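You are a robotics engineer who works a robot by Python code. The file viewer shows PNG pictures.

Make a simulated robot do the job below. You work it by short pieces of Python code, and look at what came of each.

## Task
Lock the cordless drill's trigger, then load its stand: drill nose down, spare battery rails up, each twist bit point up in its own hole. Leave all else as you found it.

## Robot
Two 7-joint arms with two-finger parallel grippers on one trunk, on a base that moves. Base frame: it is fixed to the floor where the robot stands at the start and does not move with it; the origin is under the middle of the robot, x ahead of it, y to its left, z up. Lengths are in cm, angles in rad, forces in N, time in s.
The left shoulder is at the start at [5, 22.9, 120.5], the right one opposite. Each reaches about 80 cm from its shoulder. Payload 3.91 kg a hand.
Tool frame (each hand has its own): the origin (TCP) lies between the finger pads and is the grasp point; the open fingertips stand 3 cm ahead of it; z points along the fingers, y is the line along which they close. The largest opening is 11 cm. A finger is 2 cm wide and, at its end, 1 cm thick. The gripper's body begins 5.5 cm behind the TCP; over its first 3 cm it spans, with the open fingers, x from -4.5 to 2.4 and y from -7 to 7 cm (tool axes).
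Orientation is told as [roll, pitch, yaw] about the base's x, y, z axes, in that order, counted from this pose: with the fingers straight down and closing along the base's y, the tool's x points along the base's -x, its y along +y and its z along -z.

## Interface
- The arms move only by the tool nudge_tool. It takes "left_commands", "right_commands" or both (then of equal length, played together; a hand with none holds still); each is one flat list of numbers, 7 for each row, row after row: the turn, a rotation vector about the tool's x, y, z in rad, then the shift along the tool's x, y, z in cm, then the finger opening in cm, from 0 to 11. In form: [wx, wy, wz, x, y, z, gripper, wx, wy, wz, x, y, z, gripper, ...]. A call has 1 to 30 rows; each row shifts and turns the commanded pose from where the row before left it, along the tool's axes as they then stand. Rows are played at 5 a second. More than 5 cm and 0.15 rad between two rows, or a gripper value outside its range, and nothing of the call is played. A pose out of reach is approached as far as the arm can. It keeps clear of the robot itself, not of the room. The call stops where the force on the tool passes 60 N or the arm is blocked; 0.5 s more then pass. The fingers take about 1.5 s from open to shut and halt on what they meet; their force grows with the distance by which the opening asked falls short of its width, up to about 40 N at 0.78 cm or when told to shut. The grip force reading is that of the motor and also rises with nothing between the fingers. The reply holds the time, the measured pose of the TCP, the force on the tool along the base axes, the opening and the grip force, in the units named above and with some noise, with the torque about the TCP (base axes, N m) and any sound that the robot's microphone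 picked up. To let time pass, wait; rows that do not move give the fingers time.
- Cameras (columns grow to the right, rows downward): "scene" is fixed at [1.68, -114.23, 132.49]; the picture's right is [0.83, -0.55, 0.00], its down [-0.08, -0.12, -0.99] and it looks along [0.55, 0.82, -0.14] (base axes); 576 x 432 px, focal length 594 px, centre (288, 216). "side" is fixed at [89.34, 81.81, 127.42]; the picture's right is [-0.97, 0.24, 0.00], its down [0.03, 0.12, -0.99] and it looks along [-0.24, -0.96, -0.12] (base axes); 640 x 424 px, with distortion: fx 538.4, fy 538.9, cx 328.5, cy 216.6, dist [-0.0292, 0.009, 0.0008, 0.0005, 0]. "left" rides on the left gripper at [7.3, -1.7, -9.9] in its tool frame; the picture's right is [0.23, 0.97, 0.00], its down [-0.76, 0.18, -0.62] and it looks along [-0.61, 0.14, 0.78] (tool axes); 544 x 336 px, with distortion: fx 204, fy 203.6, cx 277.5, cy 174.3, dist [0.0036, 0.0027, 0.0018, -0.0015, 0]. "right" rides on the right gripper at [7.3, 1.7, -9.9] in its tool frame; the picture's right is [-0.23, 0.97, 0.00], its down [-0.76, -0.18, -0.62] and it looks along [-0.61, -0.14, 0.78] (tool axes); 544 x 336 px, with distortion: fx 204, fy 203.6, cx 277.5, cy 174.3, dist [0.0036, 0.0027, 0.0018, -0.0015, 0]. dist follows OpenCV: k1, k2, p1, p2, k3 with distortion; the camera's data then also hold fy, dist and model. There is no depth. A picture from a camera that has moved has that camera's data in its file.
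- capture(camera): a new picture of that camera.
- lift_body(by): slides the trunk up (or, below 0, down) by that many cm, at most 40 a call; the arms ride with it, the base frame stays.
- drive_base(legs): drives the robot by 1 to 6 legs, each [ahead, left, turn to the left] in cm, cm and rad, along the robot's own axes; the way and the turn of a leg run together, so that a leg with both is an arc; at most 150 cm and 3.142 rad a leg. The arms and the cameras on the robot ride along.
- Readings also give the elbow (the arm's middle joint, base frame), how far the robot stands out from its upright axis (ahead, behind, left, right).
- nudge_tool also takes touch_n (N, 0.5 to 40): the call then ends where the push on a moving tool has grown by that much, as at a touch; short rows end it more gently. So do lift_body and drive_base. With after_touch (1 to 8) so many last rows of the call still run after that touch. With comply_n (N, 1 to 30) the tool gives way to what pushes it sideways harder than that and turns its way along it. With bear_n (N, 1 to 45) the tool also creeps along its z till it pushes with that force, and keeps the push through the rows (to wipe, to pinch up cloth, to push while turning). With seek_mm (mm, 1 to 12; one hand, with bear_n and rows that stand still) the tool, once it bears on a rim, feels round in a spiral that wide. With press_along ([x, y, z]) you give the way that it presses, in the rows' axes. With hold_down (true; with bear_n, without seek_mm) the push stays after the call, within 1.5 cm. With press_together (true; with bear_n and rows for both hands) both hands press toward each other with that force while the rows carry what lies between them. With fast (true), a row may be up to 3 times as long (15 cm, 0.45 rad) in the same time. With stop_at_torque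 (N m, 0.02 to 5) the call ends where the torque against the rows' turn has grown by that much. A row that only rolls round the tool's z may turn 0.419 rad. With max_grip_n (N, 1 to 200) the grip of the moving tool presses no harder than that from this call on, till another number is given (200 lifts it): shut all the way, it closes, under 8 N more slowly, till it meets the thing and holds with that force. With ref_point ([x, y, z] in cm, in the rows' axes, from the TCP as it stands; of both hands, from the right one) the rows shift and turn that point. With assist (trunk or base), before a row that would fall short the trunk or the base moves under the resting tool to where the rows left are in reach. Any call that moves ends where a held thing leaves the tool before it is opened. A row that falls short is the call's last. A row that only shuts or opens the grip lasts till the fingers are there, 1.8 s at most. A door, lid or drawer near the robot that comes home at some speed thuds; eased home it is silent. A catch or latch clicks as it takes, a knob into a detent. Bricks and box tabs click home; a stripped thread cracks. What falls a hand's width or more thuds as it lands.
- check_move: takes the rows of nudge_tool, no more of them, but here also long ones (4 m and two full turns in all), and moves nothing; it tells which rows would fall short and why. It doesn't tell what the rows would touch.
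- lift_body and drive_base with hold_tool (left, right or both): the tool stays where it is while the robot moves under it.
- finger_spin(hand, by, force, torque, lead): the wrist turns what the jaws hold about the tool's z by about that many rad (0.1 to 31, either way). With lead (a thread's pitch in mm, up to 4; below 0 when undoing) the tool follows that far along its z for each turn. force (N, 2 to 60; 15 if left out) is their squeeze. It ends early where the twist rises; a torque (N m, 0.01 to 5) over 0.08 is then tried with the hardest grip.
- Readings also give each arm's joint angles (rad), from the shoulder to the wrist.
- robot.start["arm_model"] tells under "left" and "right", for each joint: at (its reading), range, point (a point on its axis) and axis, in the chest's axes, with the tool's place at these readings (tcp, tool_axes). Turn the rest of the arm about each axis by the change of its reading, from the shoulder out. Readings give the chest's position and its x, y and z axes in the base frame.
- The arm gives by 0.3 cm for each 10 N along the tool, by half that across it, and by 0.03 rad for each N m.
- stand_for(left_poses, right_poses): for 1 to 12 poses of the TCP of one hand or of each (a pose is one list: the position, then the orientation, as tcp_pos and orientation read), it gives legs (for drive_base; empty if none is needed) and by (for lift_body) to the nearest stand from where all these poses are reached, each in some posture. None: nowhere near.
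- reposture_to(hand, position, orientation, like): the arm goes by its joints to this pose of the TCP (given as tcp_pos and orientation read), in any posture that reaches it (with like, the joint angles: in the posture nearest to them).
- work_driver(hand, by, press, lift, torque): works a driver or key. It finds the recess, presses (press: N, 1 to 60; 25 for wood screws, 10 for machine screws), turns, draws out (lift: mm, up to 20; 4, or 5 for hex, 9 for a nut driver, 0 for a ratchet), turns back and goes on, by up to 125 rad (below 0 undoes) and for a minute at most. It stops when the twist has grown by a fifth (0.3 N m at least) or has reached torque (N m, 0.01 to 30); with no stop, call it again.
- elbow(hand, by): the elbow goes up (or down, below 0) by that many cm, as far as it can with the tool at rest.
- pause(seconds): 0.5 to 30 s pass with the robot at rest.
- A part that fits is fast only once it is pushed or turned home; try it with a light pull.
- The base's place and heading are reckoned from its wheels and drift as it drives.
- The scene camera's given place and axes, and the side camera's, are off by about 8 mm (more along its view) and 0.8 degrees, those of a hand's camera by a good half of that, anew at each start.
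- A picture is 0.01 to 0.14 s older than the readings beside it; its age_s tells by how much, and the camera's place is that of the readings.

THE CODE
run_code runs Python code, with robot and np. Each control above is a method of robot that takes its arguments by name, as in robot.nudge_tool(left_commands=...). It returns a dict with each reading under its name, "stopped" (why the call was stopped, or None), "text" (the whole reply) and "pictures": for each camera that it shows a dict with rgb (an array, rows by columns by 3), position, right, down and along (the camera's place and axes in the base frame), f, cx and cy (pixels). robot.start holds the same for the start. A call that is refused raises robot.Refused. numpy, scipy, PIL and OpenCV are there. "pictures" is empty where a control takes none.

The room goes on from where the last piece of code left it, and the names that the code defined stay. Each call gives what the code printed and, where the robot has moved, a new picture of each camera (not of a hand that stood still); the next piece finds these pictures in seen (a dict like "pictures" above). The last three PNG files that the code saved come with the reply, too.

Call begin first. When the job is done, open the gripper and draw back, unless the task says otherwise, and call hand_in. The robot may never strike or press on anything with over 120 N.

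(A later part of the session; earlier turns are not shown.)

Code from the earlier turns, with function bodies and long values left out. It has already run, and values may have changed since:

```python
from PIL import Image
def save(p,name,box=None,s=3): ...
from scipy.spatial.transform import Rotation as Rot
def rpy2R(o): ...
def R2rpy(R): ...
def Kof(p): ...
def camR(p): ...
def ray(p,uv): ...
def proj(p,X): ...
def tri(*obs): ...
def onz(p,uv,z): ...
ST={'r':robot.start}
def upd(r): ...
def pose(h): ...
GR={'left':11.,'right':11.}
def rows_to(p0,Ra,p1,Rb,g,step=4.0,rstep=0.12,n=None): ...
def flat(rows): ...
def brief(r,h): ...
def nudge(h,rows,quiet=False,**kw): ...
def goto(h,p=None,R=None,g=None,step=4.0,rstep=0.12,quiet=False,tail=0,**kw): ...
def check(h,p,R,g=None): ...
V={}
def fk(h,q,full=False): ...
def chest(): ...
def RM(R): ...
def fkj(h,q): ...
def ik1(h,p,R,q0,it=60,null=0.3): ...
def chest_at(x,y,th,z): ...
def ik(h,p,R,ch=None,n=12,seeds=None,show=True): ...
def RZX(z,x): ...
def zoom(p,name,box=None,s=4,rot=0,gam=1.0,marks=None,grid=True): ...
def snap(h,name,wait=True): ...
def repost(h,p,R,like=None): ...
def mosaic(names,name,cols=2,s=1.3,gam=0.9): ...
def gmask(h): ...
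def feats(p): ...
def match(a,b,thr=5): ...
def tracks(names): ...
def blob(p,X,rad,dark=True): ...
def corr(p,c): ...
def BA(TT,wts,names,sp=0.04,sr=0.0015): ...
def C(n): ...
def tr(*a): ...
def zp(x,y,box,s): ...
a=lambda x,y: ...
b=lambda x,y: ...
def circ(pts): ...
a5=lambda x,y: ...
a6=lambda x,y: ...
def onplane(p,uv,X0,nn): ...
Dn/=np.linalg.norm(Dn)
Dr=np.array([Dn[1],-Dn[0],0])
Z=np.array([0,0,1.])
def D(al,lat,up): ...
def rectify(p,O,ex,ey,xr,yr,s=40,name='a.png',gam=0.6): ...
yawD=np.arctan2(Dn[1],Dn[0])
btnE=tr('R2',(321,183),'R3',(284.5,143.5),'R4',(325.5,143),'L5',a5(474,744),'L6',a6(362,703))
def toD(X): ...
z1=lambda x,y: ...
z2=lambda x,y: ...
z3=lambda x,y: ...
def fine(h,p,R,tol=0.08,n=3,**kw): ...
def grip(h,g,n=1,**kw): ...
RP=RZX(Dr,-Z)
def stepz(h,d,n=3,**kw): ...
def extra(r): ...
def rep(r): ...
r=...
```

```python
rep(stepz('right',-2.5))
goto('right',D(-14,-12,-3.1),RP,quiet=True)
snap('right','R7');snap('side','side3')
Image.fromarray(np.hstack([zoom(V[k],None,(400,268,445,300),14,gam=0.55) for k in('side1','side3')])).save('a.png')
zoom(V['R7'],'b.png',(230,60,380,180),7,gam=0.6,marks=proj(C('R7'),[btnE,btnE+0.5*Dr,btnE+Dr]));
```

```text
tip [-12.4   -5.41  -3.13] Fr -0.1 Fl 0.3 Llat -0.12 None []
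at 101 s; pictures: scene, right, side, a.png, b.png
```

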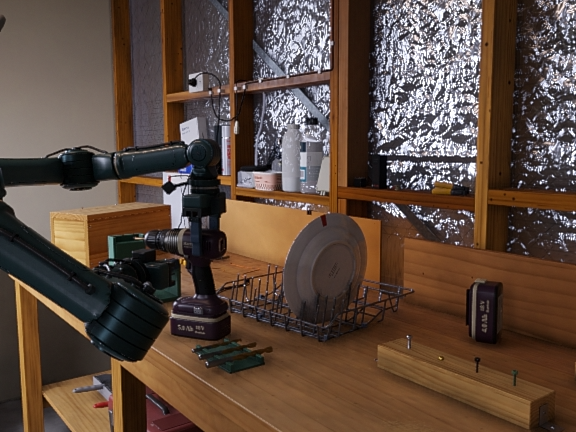

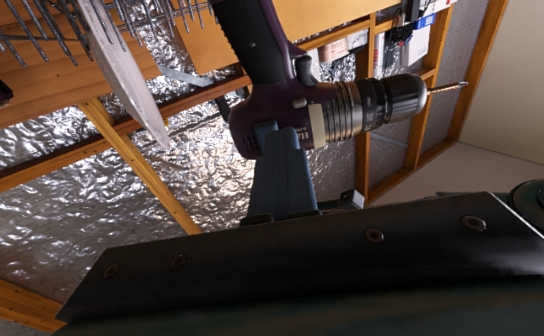

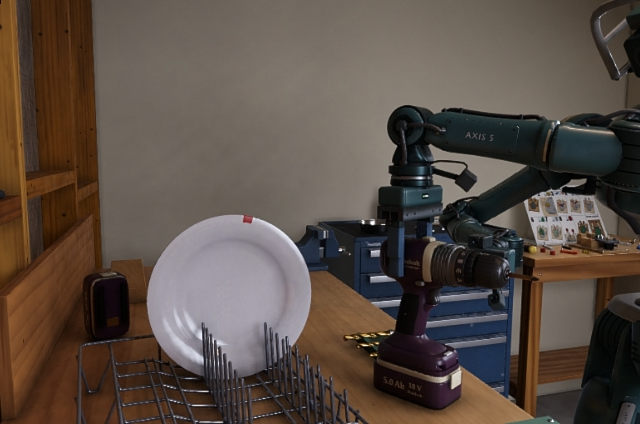

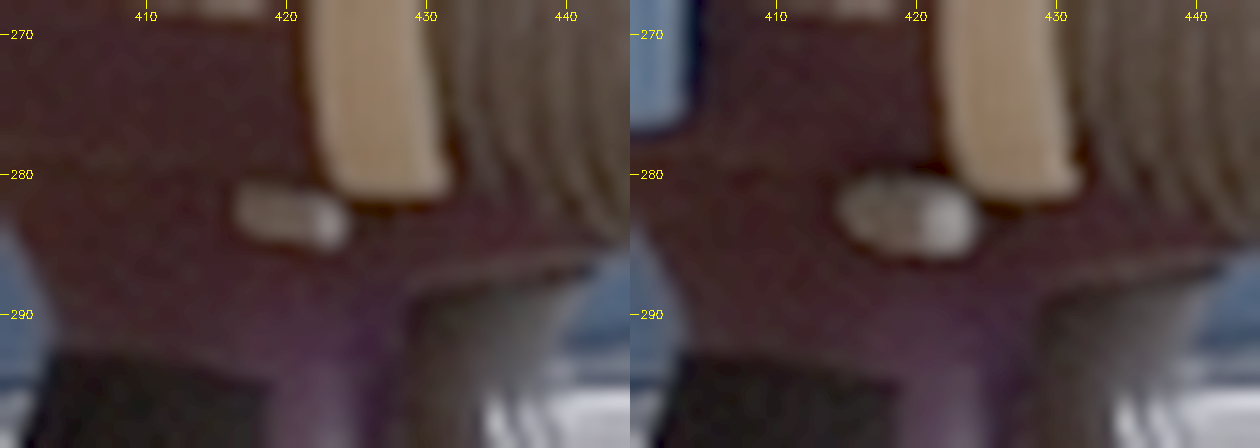

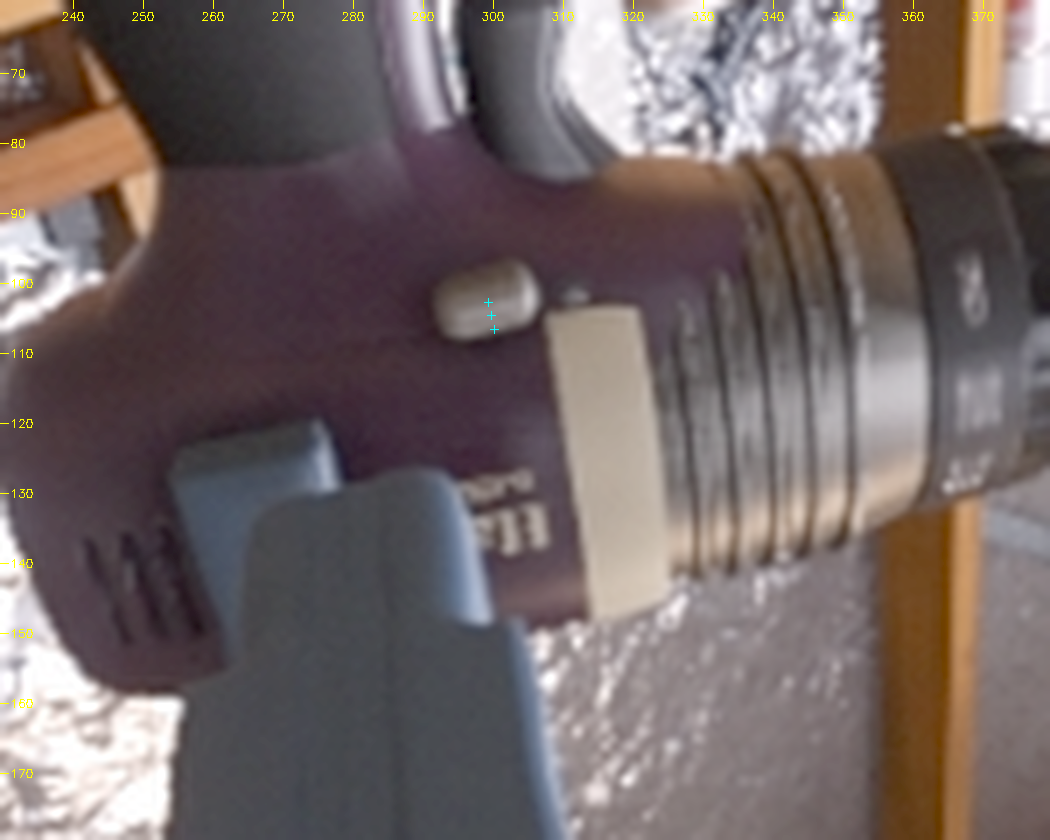

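```python
print('rack',onz(C('L7'),(423,37),96),onz(C('L7'),(410,43),93),onz(C('L7'),(272,188),93))
goto('right',[40,-14,110],[0,-1.1,0.4],quiet=True)
r=upd(robot.pause(seconds=1));brief(r,'left');F0=np.array(r['left_ft_force']);T0=np.array(r['left_torque'])
pL0,RL0=pose('left')
goto('left',pL0+[0,0,2.3],RL0,step=0.6)
r=upd(robot.pause(seconds=1));brief(r,'left')
F=np.array(r['left_ft_force']);Tq=np.array(r['left_torque']);print('com off',np.cross(F,Tq)/(F@F)*100,toD(pose('left')[0]+np.cross(F,Tq)/(F@F)*100))
check('left',[52,15,pL0[2]+2.3],Rot.from_euler('z',-yawD).as_matrix()@RL0)
```

```text
rack [67.56 24.32 96.  ] [68.4  23.74 93.  ] [ 76.34 -12.72  93.  ]
left t 104.0 pos [57.57, 6.04, 111.94] ori [0.001, 0.003, -0.972] F [-1.0, 0.5, 0.8] T [0.08, 0.01, -0.03] w 6.22 gf 39.8 stop None
left t 105.6 pos [57.84, 6.15, 114.02] ori [0.0, 0.012, -0.97] F [-0.6, 0.2, -18.8] T [0.27, 0.17, 0.0] w 6.23 gf 40.1 stop None
    ["left joints allow a turn about the tool's z of: [2.793, -3.142]"]
left t 106.8 pos [57.87, 6.1, 114.13] ori [0.002, 0.012, -0.97] F [-0.7, 1.5, -18.7] T [0.16, 0.11, -0.02] w 6.23 gf 39.6 stop None
com off [ 0.58 -0.85 -0.09] [-16.81   0.15   3.02]
every row is in reach
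at 107 s; pictures: scene, right, left, side
```

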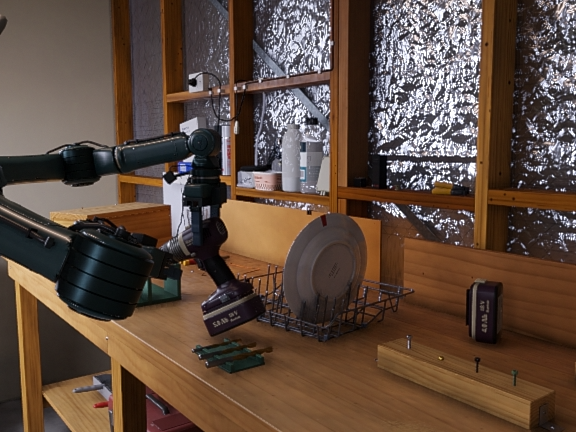

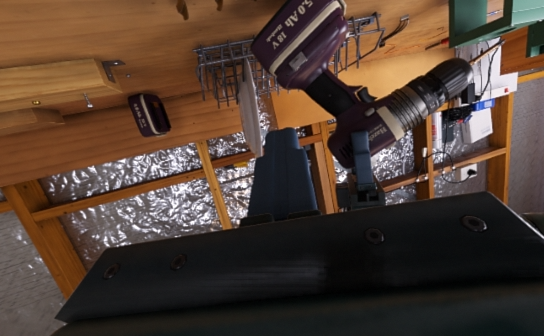

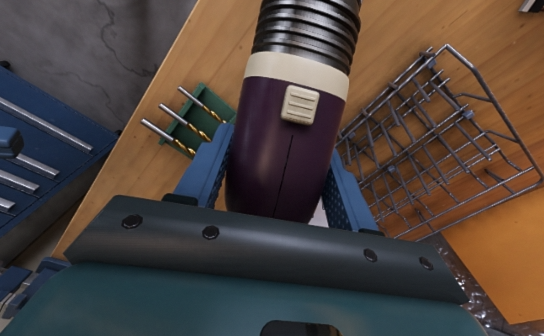

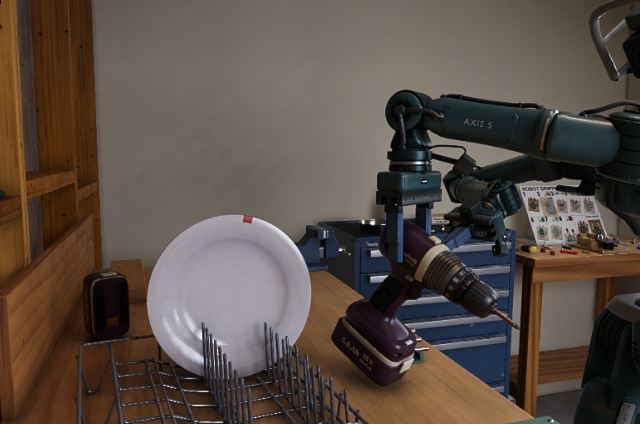

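```python
snap('right','R8');snap('left','L8');brief(ST['r'],'left')
pL,RL=pose('left');print(toD(pL))
rectify(C('R8'),D(0,-0.5,0),Dn,Z,(-32,6),(-23,8),30,'a.png');
zoom(snap('side','side4'),'b.png',(320,200,540,410),5,gam=0.7);
```

```text
left t 108.1 pos [57.87, 6.1, 114.12] ori [0.002, 0.012, -0.97] F [0.6, 0.8, -19.0] T [0.18, 0.12, -0.04] w 6.23 gf 39.1 stop None
[-15.78   0.15   3.1 ]
at 108 s; pictures: scene, side, a.png, b.png
```

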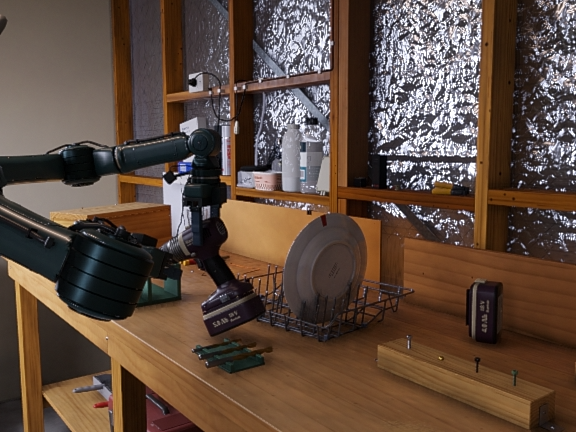

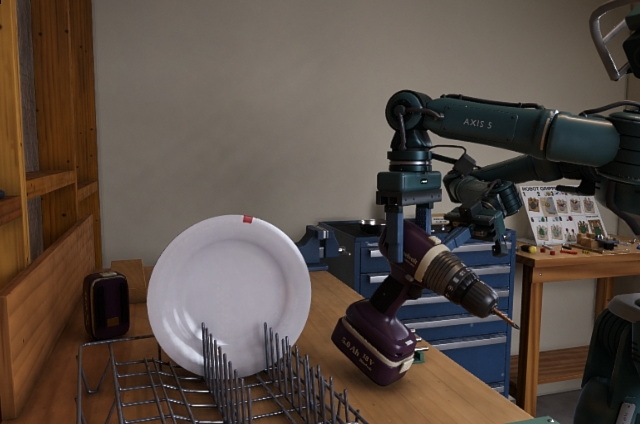

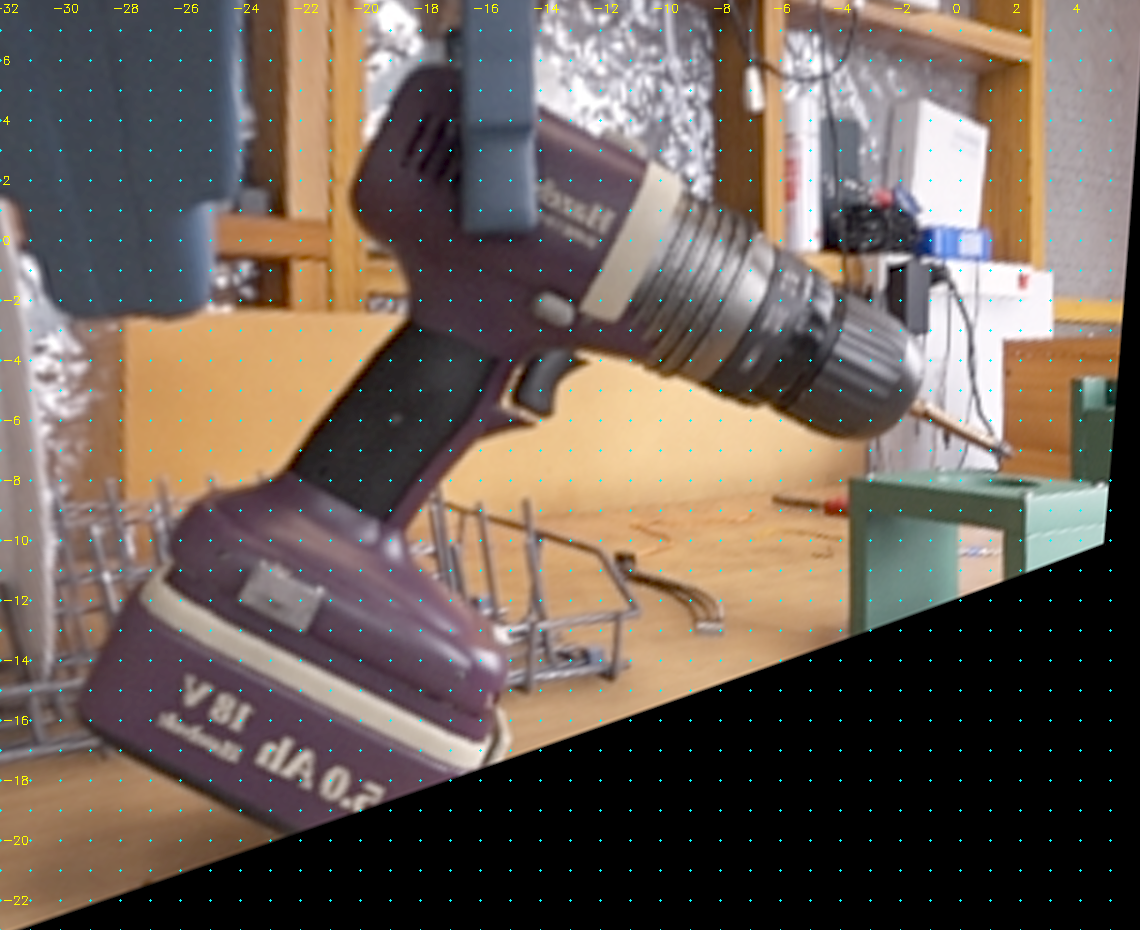

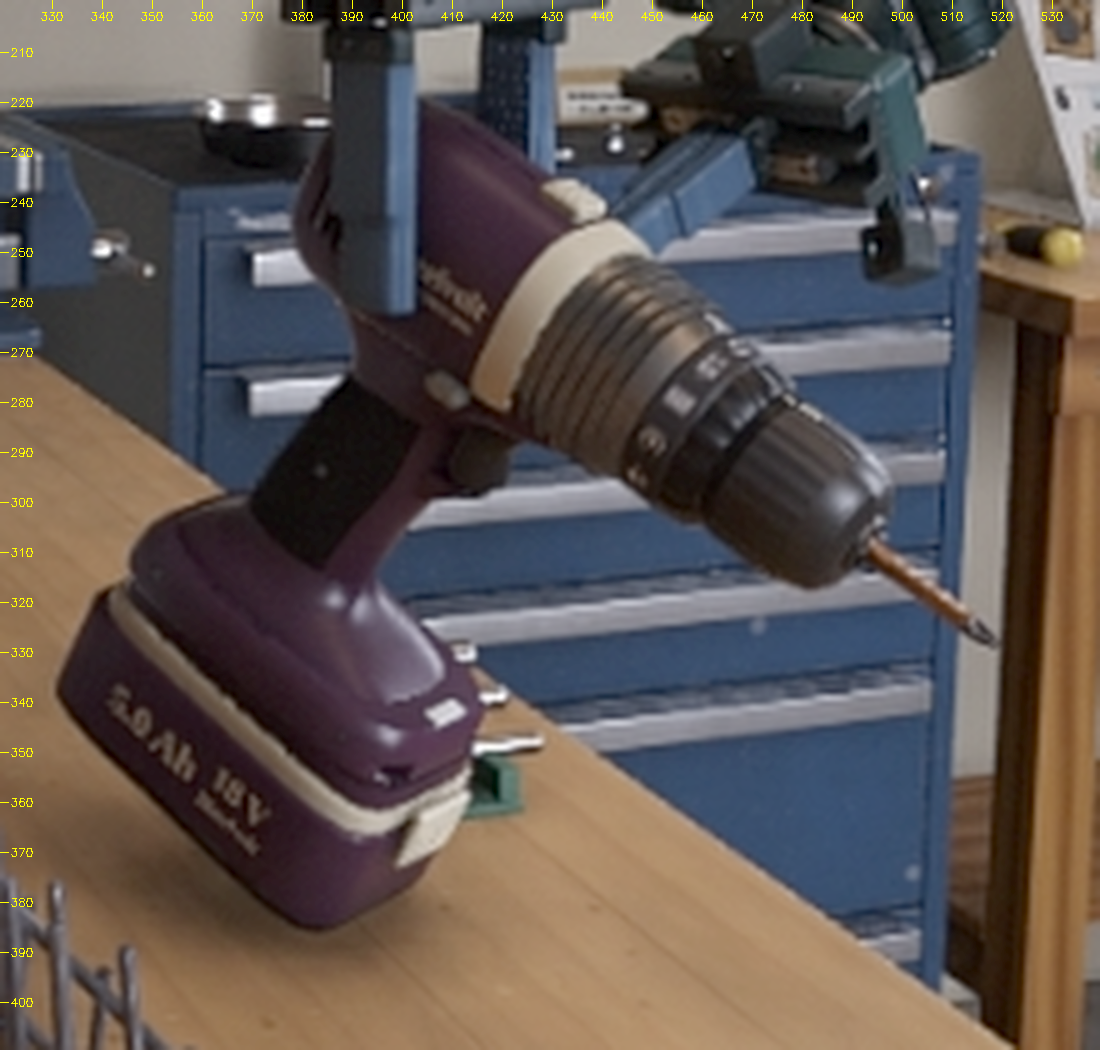

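```python
pL,RL=pose('left')
goto('left',pL+[-0.8,1.2,2],RL,step=0.7)
goto('left',[55,13,116],RL,step=1.0)
Rz=lambda a:Rot.from_euler('z',a).as_matrix()
check('left',[60.5,18,116],[0,0,-np.pi+0.03])
goto('left',[57,15,116],[0,0,-2.0],step=1.0,rstep=0.06)
goto('left',[60.5,18,116],[0,0,-np.pi+0.03],step=1.0,rstep=0.06)
r=upd(robot.pause(seconds=1));brief(r,'left');print(r['left_joint angles'])
```

```text
left t 109.5 pos [56.92, 7.26, 116.1] ori [0.002, -0.001, -0.974] F [0.4, -0.6, -19.0] T [0.16, 0.08, 0.03] w 6.23 gf 39.6 stop None
    ["left joints allow a turn about the tool's z of: [2.793, -3.142]"]
left t 112.3 pos [54.81, 13.1, 116.16] ori [-0.002, 0.013, -0.975] F [0.0, -0.4, -17.9] T [0.15, 0.1, -0.01] w 6.23 gf 39.8 stop None
    ["left joints allow a turn about the tool's z of: [2.793, -3.142]"]
every row is in reach
left t 116.4 pos [57.19, 15.01, 115.85] ori [0.0, 0.005, -1.987] F [0.1, -0.2, -18.9] T [0.23, -0.1, -0.06] w 6.23 gf 40.3 stop None
    ["left joints allow a turn about the tool's z of: [1.745, -4.189]"]
left t 121.0 pos [60.48, 17.84, 116.13] ori [0.002, -0.004, -3.115] F [0.8, -0.2, -19.0] T [0.01, -0.23, 0.03] w 6.23 gf 39.4 stop None
    ["left joints allow a turn about the tool's z of: [0.349, -5.585]"]
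left t 122.0 pos [60.51, 17.85, 116.15] ori [0.002, -0.002, -3.115] F [0.1, 0.2, -19.3] T [0.02, -0.25, 0.01] w 6.23 gf 39.3 stop None
[1.613, 0.363, -1.349, 0.942, 1.464, -1.784, -2.543]
at 122 s; pictures: scene, left, side
```

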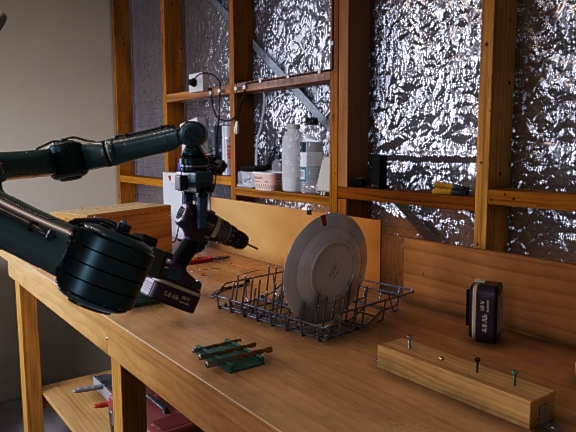

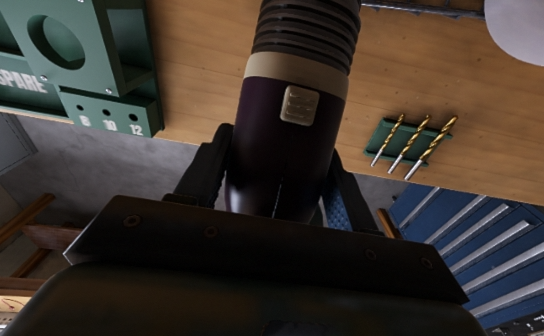

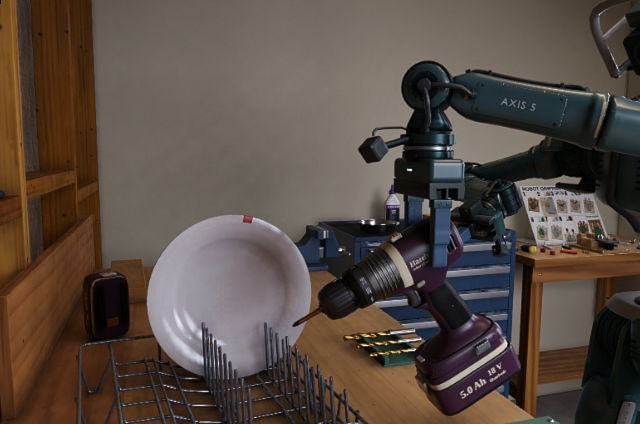

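```python
def wrench(h,n=3,s=0.6):
    Fs=[];Ts=[]
    for i in range(n):
        r=upd(robot.pause(seconds=s));Fs.append(r[h+'_ft_force']);Ts.append(r[h+'_torque'])
    return np.mean(Fs,0),np.mean(Ts,0)
pL,RL=pose('left');data=[]
Rx=lambda a:Rot.from_euler('x',a).as_matrix();Ry=lambda a:Rot.from_euler('y',a).as_matrix()
for a_ in(0.1,-0.1,0):
    goto('left',pL,Rx(a_)@RL,rstep=0.025,quiet=True);F,Tq=wrench('left',5);data.append((pose('left')[1],F,Tq));print(a_,F,Tq.round(3).tolist())
def skew(v):return np.array([[0,-v[2],v[1]],[v[2],0,-v[0]],[-v[1],v[0],0]])
Fm=np.array([0,0,np.mean([d[1][2] for d in data])])
A=np.vstack([-skew(Fm)@d[0] for d in data]);b_=np.concatenate([d[2] for d in data]);com=np.linalg.lstsq(A,b_,rcond=None)[0]*100;print('com tool',com,'world off',RL@com)
```

```text
0.1 [ -0.42   0.12 -18.54] [-0.198, -0.214, 0.0]
-0.1 [ -0.28   0.3  -18.56] [0.202, -0.218, 0.008]
0 [ -0.4   -0.12 -18.6 ] [0.032, -0.234, 0.0]
com tool [-1.17  0.01 11.12] world off [ -1.2   -0.06 -11.12]
at 138 s; pictures: scene, side
```

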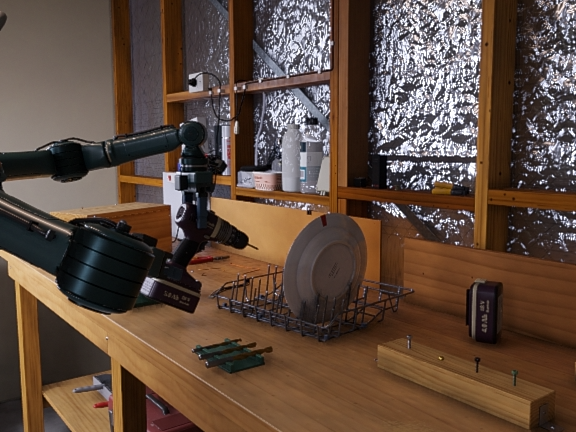

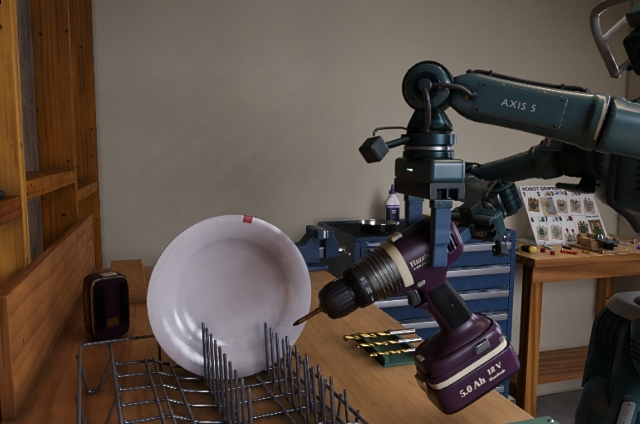

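```python
def H(R,p):
    T=np.eye(4);T[:3,:3]=R;T[:3,3]=p;return T
def inv(T):return H(T[:3,:3].T,-T[:3,:3].T@T[:3,3])
def ap(T,X):return np.array(X,float)@T[:3,:3].T+T[:3,3]
# drill frame: x=nose, y=left, z=up, origin chuck front
th=np.radians(27.5);nn=np.cos(th)*Dn-np.sin(th)*Z;uu=np.sin(th)*Dn+np.cos(th)*Z
TD8=H(np.array([nn,-Dr,uu]).T,D(-1.45,0.15,-5.35));TLD=inv(H(V['L8']['tR'],V['L8']['tp']))@TD8
TD=H(*pose('left')[::-1])@TLD;print(TD)
print('cabinet',tri((C('LC3'),(427,120)),(C('LC2'),(443,146)),(C('L2'),(521,31))))
Gd=H(RZX([1,0,0],[0,0,-1]),[-14.3,0,-8.7]);Gu=H(RZX([1,0,0],[0,0,1]),[-14.3,0,-8.7])
sy=0.053;sx=np.array([np.cos(sy),np.sin(sy),0]);syv=np.array([-np.sin(sy),np.cos(sy),0])
TDS=H(np.array([-Z,sx,-syv]).T,[59.16,41.61,95.8]);print(np.linalg.det(TDS[:3,:3]))
for nm,G in(('down',Gd),('up',Gu)):
    T=TD@G;print(nm,T[:3,3],R2rpy(T[:3,:3]));ik('right',T[:3,3],T[:3,:3])
    T=TDS@G
    for bb in((5,45,0),(5,55,0)):
        print(' stand',bb,T[:3,3],R2rpy(T[:3,:3]));ik('right',T[:3,3]+[0,0,6],T[:3,:3],ch=chest_at(*bb,127))
```

```text
[[  0.88  -0.02   0.47  74.67]
 [  0.01   1.     0.02  17.92]
 [ -0.47  -0.01   0.88 107.53]
 [  0.     0.     0.     1.  ]]
cabinet (array([ 18.4 , 168.22,   2.75]), [[-1.1, 1.1], [0.4, -1.7], [0.9, 0.2]])
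0.9999999999999999
down [ 57.96  17.55 106.65] [-0.02 -1.08  0.04]
  q [ 1.14 -0.32 -1.4   1.02  0.01 -1.34  1.39] m 0.08 elbow [ 32. -11. 116.] wrist [ 41.  17. 116.]
  q [ 1.56 -0.38 -2.01  1.02 -2.51  1.2  -1.34] m 0.03 elbow [ 33. -10. 126.] wrist [ 41.  17. 116.]
 stand (5, 45, 0) [ 58.7  50.3 110.1] [ 0.    0.   -1.52]
  q [ 1.81 -0.09 -1.72  0.88 -1.28  1.59 -0.67] m 0.31 elbow [ 40.  27. 134.] wrist [ 59.  50. 135.]
 stand (5, 55, 0) [ 58.7  50.3 110.1] [ 0.    0.   -1.52]
  q [ 1.85  0.23 -1.76  1.2  -1.27  1.55 -0.68] m 0.45 elbow [ 40.  27. 135.] wrist [ 59.  50. 135.]
up [ 57.96  17.55 106.65] [ 0.02  1.08 -3.1 ]
  q [ 1.2  -0.31 -1.49  1.02  0.1  -1.33 -1.69] m 0.09 elbow [ 32. -11. 117.] wrist [ 41.  17. 116.]
  q [ 1.55 -0.37 -1.99  1.02 -2.53  1.21  1.79] m 0.03 elbow [ 33. -10. 126.] wrist [ 41.  17. 116.]
 stand (5, 45, 0) [ 58.7  50.3 110.1] [0.   0.   1.62]
  q [ 1.83 -0.09 -1.78  0.88 -1.22  1.56  2.47] m 0.31 elbow [ 40.  27. 135.] wrist [ 59.  50. 135.]
  q [ 1.65 -0.09 -1.4   0.88  1.53 -1.75 -0.64] m 0.26 elbow [ 41.  27. 130.] wrist [ 59.  50. 135.]
 stand (5, 55, 0) [ 58.7  50.3 110.1] [0.   0.   1.62]
  q [ 1.89  0.22 -1.84  1.2  -1.21  1.51  2.45] m 0.50 elbow [ 39.  27. 136.] wrist [ 59.  50. 135.]
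  q [ 1.78  0.23 -1.64  1.2   1.76 -1.62 -0.66] m 0.38 elbow [ 40.  27. 133.] wrist [ 59.  50. 135.]
at 138 s; pictures: none, as the robot has not moved
```

```python
goto('left',[57.5,9,117],[0,0,-np.pi+0.45],step=1.0,rstep=0.05)
upd(robot.pause(seconds=1))
TD=H(*pose('left')[::-1])@TLD;T=TD@Gd;print(T[:3,3],R2rpy(T[:3,:3]))
ik('right',T[:3,3],T[:3,:3]);pre=T[:3,3]-11*T[:3,2];print(pre);ik('right',pre,T[:3,:3])
print(pose('right')[0],ST['r']['right_joint angles'])
check('right',pre,T[:3,:3])
```

```text
left t 140.3 pos [57.49, 9.09, 117.11] ori [-0.004, -0.003, -2.687] F [1.6, -1.2, -18.6] T [0.05, -0.24, 0.03] w 6.23 gf 39.5 stop None
    ["left joints allow a turn about the tool's z of: [1.047, -4.887]"]
[ 55.17   8.08 107.56] [ 0.01 -1.08  0.44]
  q [ 1.16  0.25 -1.44  1.69  0.22 -1.07  1.19] m 0.65 elbow [ 33. -28. 115.] wrist [ 40.   1. 117.]
  q [ 0.82  0.13 -1.04  1.69  0.09 -1.13  0.78] m 0.53 elbow [ 28. -25. 107.] wrist [ 40.   1. 117.]
  q [ 1.53  0.22 -1.86  1.69 -2.82  0.97 -1.54] m 0.04 elbow [ 36. -28. 125.] wrist [ 40.   1. 117.]
[ 46.47   3.85 112.79]
  q [ 0.72  0.21 -0.97  2.13  0.08 -1.45  0.74] m 0.38 elbow [ 26. -28. 105.] wrist [ 31.  -3. 122.]
  q [ 1.16  0.39 -1.38  2.13  0.26 -1.37  1.21] m 0.38 elbow [ 32. -33. 116.] wrist [ 31.  -3. 122.]
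  q [ 1.67  0.37 -1.85  2.13 -2.76  1.22 -1.46] m 0.10 elbow [ 35. -32. 130.] wrist [ 31.  -3. 122.]
[ 41.48 -12.07 109.91] [1.072, 1.056, -1.515, 2.501, 0.01, -1.054, 1.365]
every row is in reach
at 141 s; pictures: scene, left, side
```

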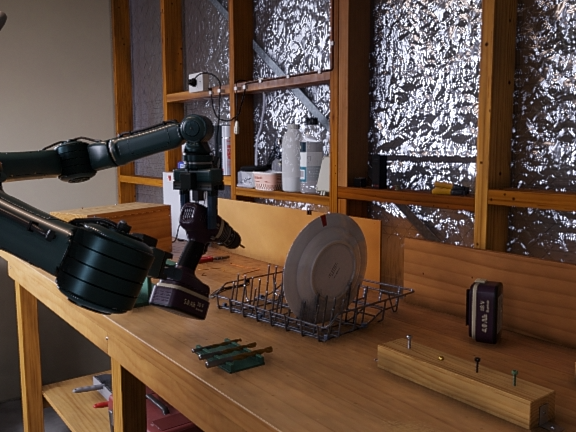

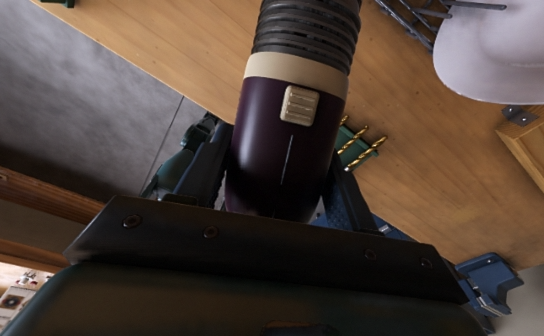

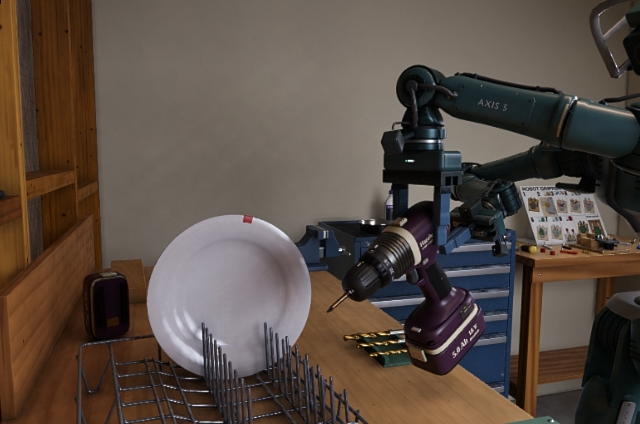

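```python
goto('right',T[:3,3]-14*T[:3,2],T[:3,:3],g=8.5,step=3,quiet=True)
fine('right',T[:3,3]-9*T[:3,2],T[:3,:3],n=2)
snap('right','R9')
def dpts(TD):return ap(TD,[[-12.11,2.78,-2.74],[-12.11,-2.78,-2.74],[-17.0,0,-8.5],[-19.6,0,-20.9],[-20.3,0,0]])
zoom(V['R9'],'a.png',(170,20,400,230),5,gam=0.55,marks=proj(C('R9'),dpts(TD)));
zoom(V['R9'],'b.png',(240,110,330,180),12,gam=0.55);
```

```text
right err [-0.01 -0.08  0.08] [-0.005, 0.005, 0.001] F [-0.1, -0.3, -0.8]
at 148 s; pictures: scene, right, side, a.png, b.png
```

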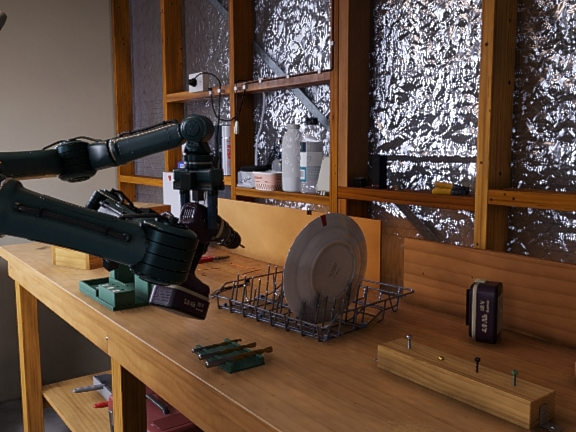

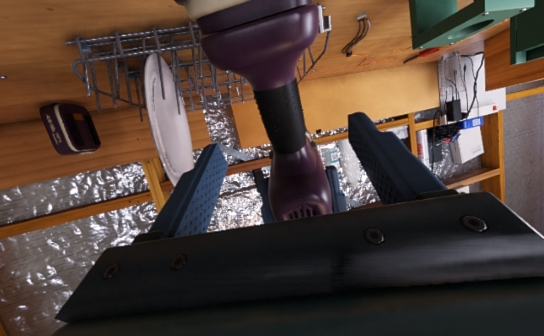

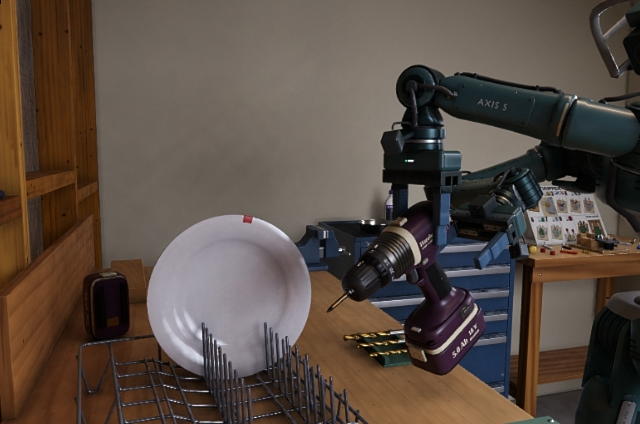

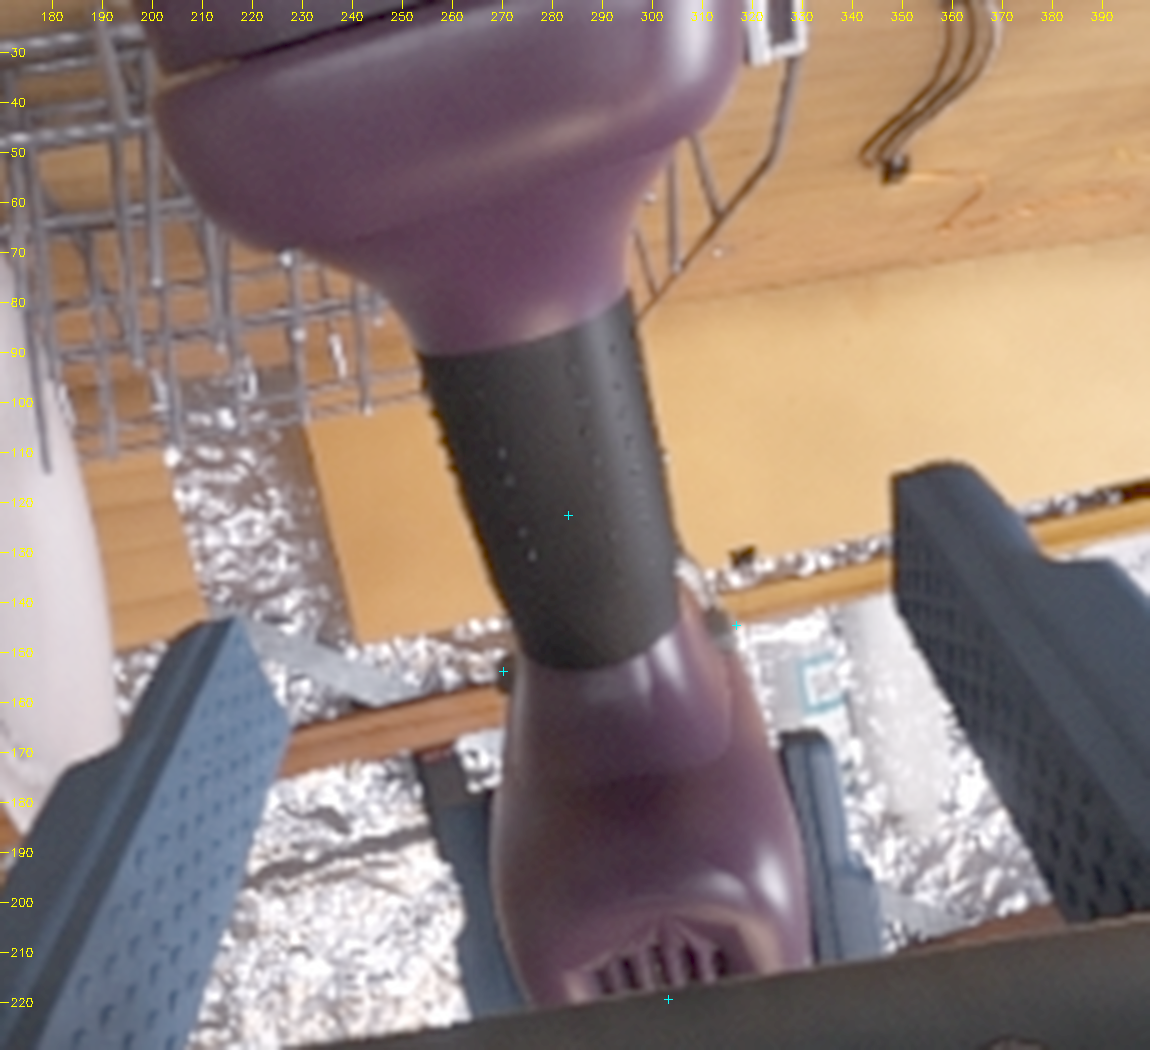

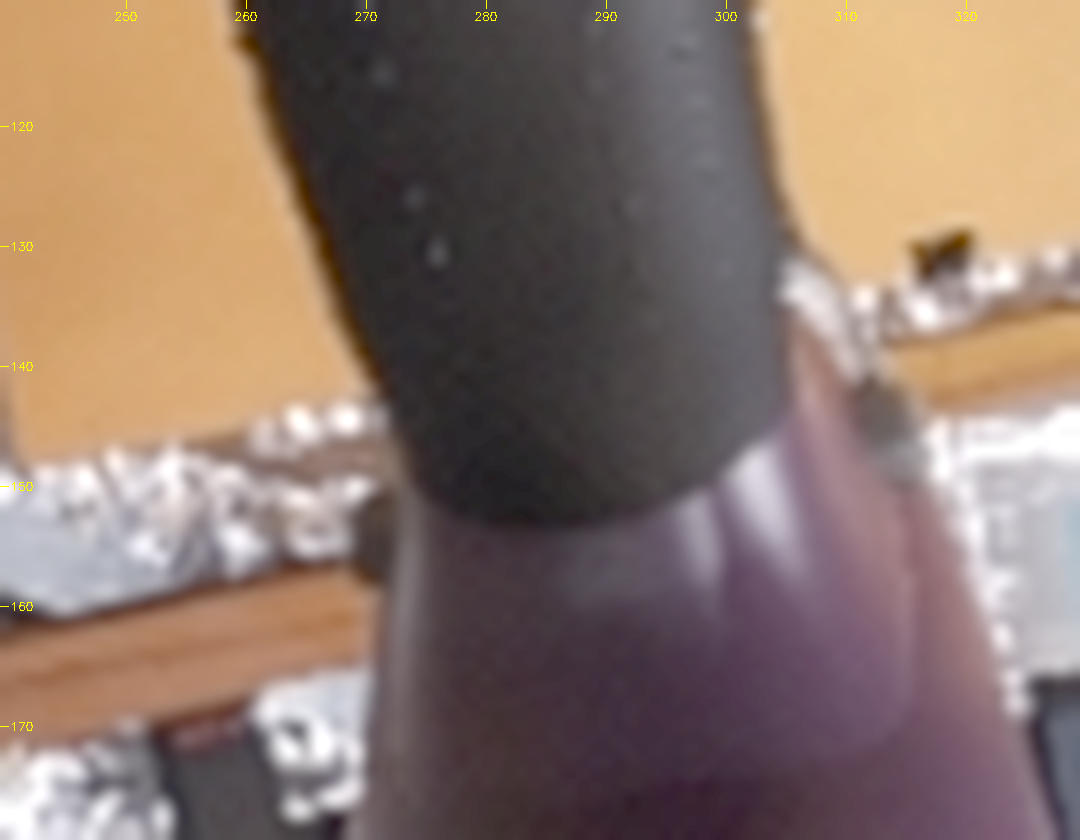

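```python
pg=T[:3,3]-0.15*T[:3,1]
goto('right',pg-2*T[:3,2],T[:3,:3],g=7,step=1.5,touch_n=4)
goto('right',pg,T[:3,:3],g=7,step=1,touch_n=4)
fine('right',pg,T[:3,:3],n=1,touch_n=4)
brief(ST['r'],'left')
snap('right','R10')
zoom(snap('side','side5'),'b.png',(320,160,560,390),4,gam=0.7);
```

```text
right t 151.2 pos [53.64, 7.35, 108.48] ori [0.009, -1.078, 0.441] F [0.3, -0.2, -0.3] T [0.0, 0.0, -0.02] w 7.03 gf 0.2 stop None
    ["right joints allow a turn about the tool's z of: [2.618, -5.585]"]
right t 152.9 pos [55.3, 7.84, 107.44] ori [0.022, -1.074, 0.428] F [0.4, 0.2, 0.8] T [-0.01, 0.03, 0.0] w 7.03 gf 0.1 stop None
    ["right joints allow a turn about the tool's z of: [2.793, -5.411]"]
right err [ 0.06  0.08 -0.  ] [0.003, 0.001, 0.007] F [-0.1, 0.3, 0.8]
left t 154.9 pos [57.47, 9.11, 117.09] ori [-0.004, -0.003, -2.687] F [0.1, 0.3, -18.7] T [0.1, -0.18, 0.03] w 6.23 gf 39.7 stop None
at 156 s; pictures: scene, right, side, b.png
```

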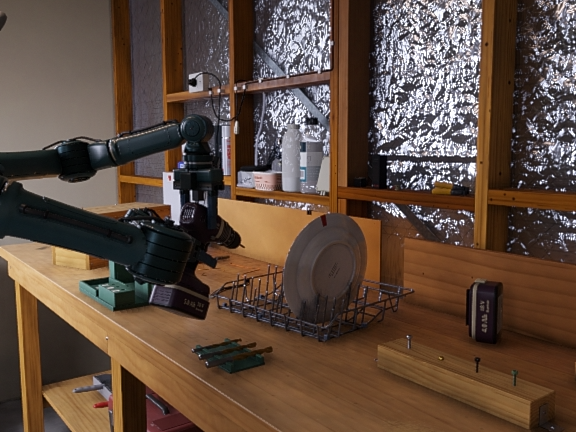

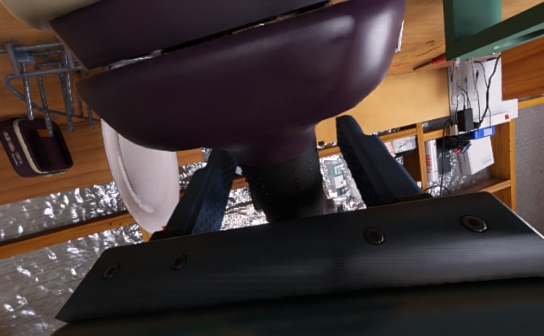

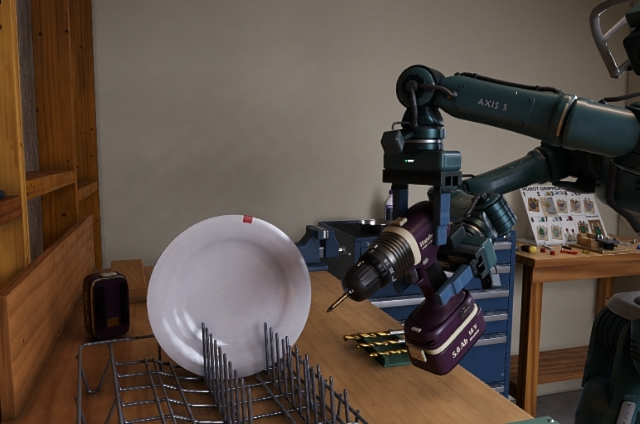

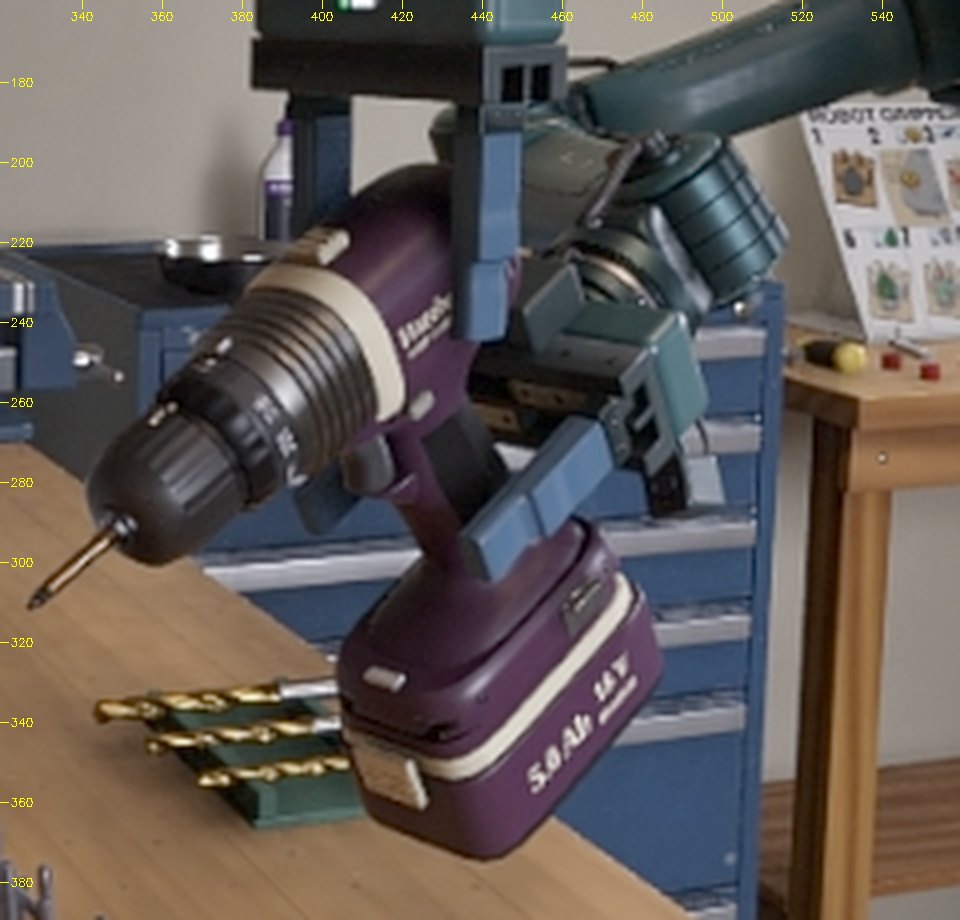

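```python
grip('right',4.6)
grip('right',0,n=3,max_grip_n=200)
r=upd(robot.pause(seconds=1));brief(r,'right');brief(r,'left')
zoom(snap('side','side6'),'b.png',(320,160,560,390),4,gam=0.7);snap('right','R11');
```

```text
right t 156.2 pos [55.3, 8.02, 107.56] ori [0.003, -1.075, 0.452] F [0.6, -0.5, 0.3] T [0.01, 0.03, -0.03] w 4.61 gf 0.2 stop None
    ["right joints allow a turn about the tool's z of: [2.618, -5.411]"]
right t 157.6 pos [55.29, 8.06, 107.57] ori [0.0, -1.074, 0.456] F [-0.8, 0.6, 1.4] T [0.11, 0.08, -0.01] w 3.61 gf 39.8 stop None
    ["right joints allow a turn about the tool's z of: [2.618, -5.411]"]
right t 158.6 pos [55.3, 8.04, 107.56] ori [-0.002, -1.076, 0.46] F [-1.3, 2.8, 0.6] T [0.1, 0.07, 0.03] w 3.61 gf 39.9 stop None
left t 158.6 pos [57.48, 9.05, 117.12] ori [0.001, 0.002, -2.688] F [1.4, -1.1, -18.7] T [-0.11, -0.32, 0.03] w 6.23 gf 39.3 stop None
at 159 s; pictures: scene, right, side, b.png
```

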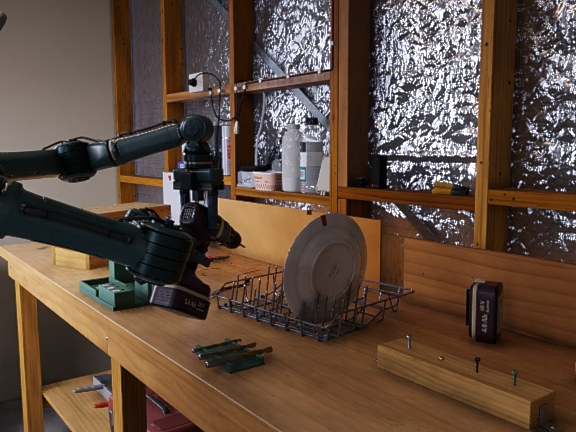

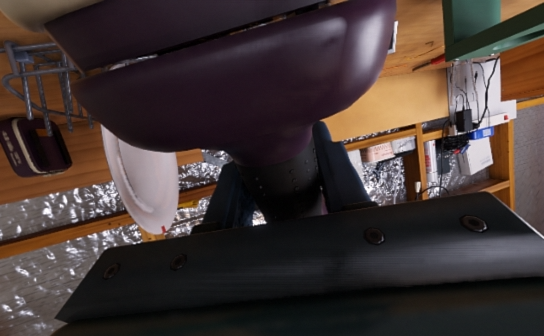

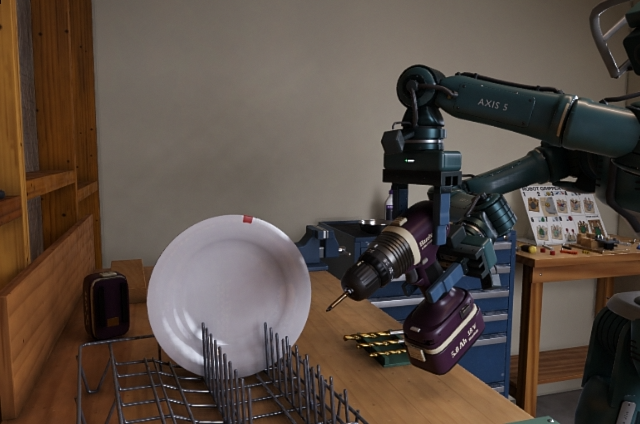

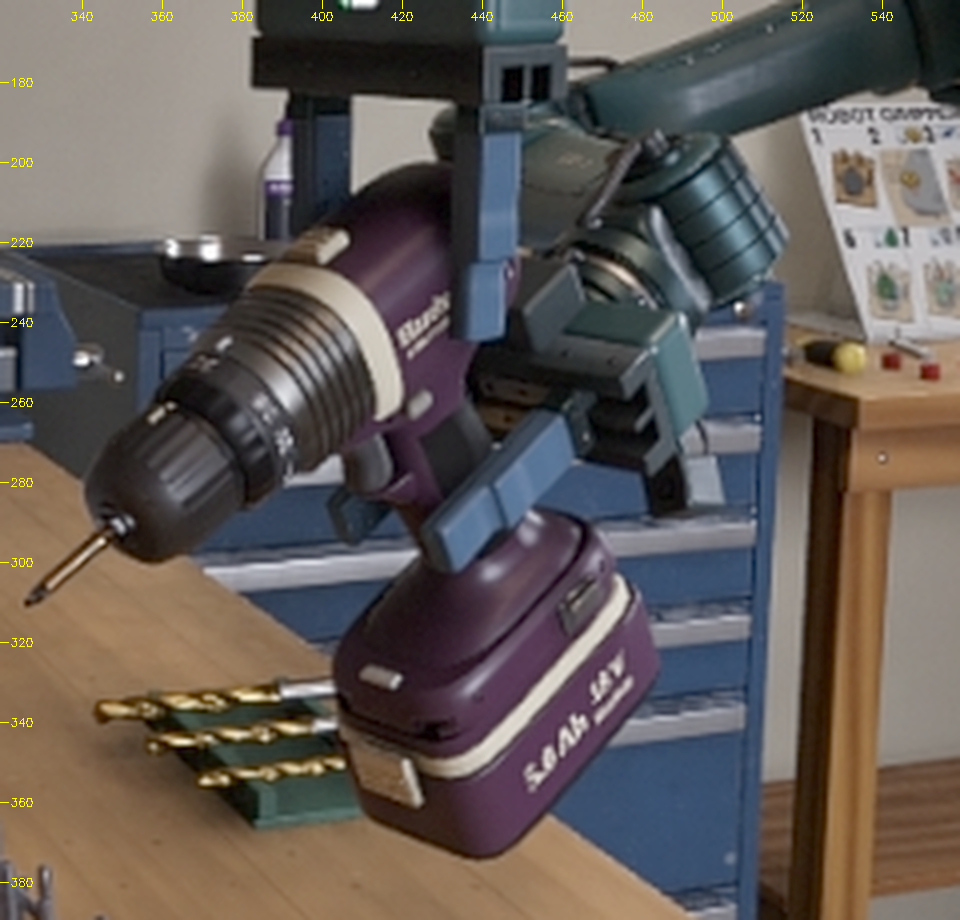

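```python
pR,RR=pose('right')
nudge('right',[[0,0,0]+list(RR.T@np.array([0,0,0.4]))+[0]]+[[0]*7]*3);brief(ST['r'],'left')
grip('left',7.4,n=2)
r=upd(robot.pause(seconds=1.5));brief(r,'right');brief(r,'left')
snap('right','R12')
Image.fromarray(np.hstack([zoom(V[k],None,(60,0,440,230),2,gam=0.6) for k in('R11','R12')])).save('a.png')
```

```text
right t 160.1 pos [55.32, 7.79, 107.88] ori [-0.007, -1.074, 0.465] F [-2.9, 2.3, -4.8] T [0.08, 0.04, 0.01] w 3.61 gf 39.6 stop None
    ["right joints allow a turn about the tool's z of: [2.793, -5.411]"]
left t 160.1 pos [57.52, 9.11, 117.45] ori [0.003, -0.001, -2.686] F [1.6, -1.3, -14.5] T [-0.21, -0.25, 0.0] w 6.23 gf 39.7 stop None
    ["right joints allow a turn about the tool's z of: [2.793, -5.411]"]
left t 162.3 pos [57.69, 8.99, 117.41] ori [-0.001, 0.003, -2.688] F [-0.5, 0.0, 0.0] T [0.0, -0.01, 0.01] w 7.45 gf 0.0 stop None
    ["left joints allow a turn about the tool's z of: [1.047, -4.887]"]
right t 164.0 pos [55.27, 7.88, 108.0] ori [0.005, -1.073, 0.447] F [-0.4, 0.5, -17.9] T [-0.07, 0.12, 0.01] w 3.61 gf 39.4 stop None
left t 164.0 pos [57.69, 9.0, 117.42] ori [0.0, 0.003, -2.688] F [-0.5, -0.1, 0.4] T [0.02, 0.04, 0.0] w 7.45 gf 0.1 stop None
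at 165 s; pictures: scene, right, left, side, a.png
```

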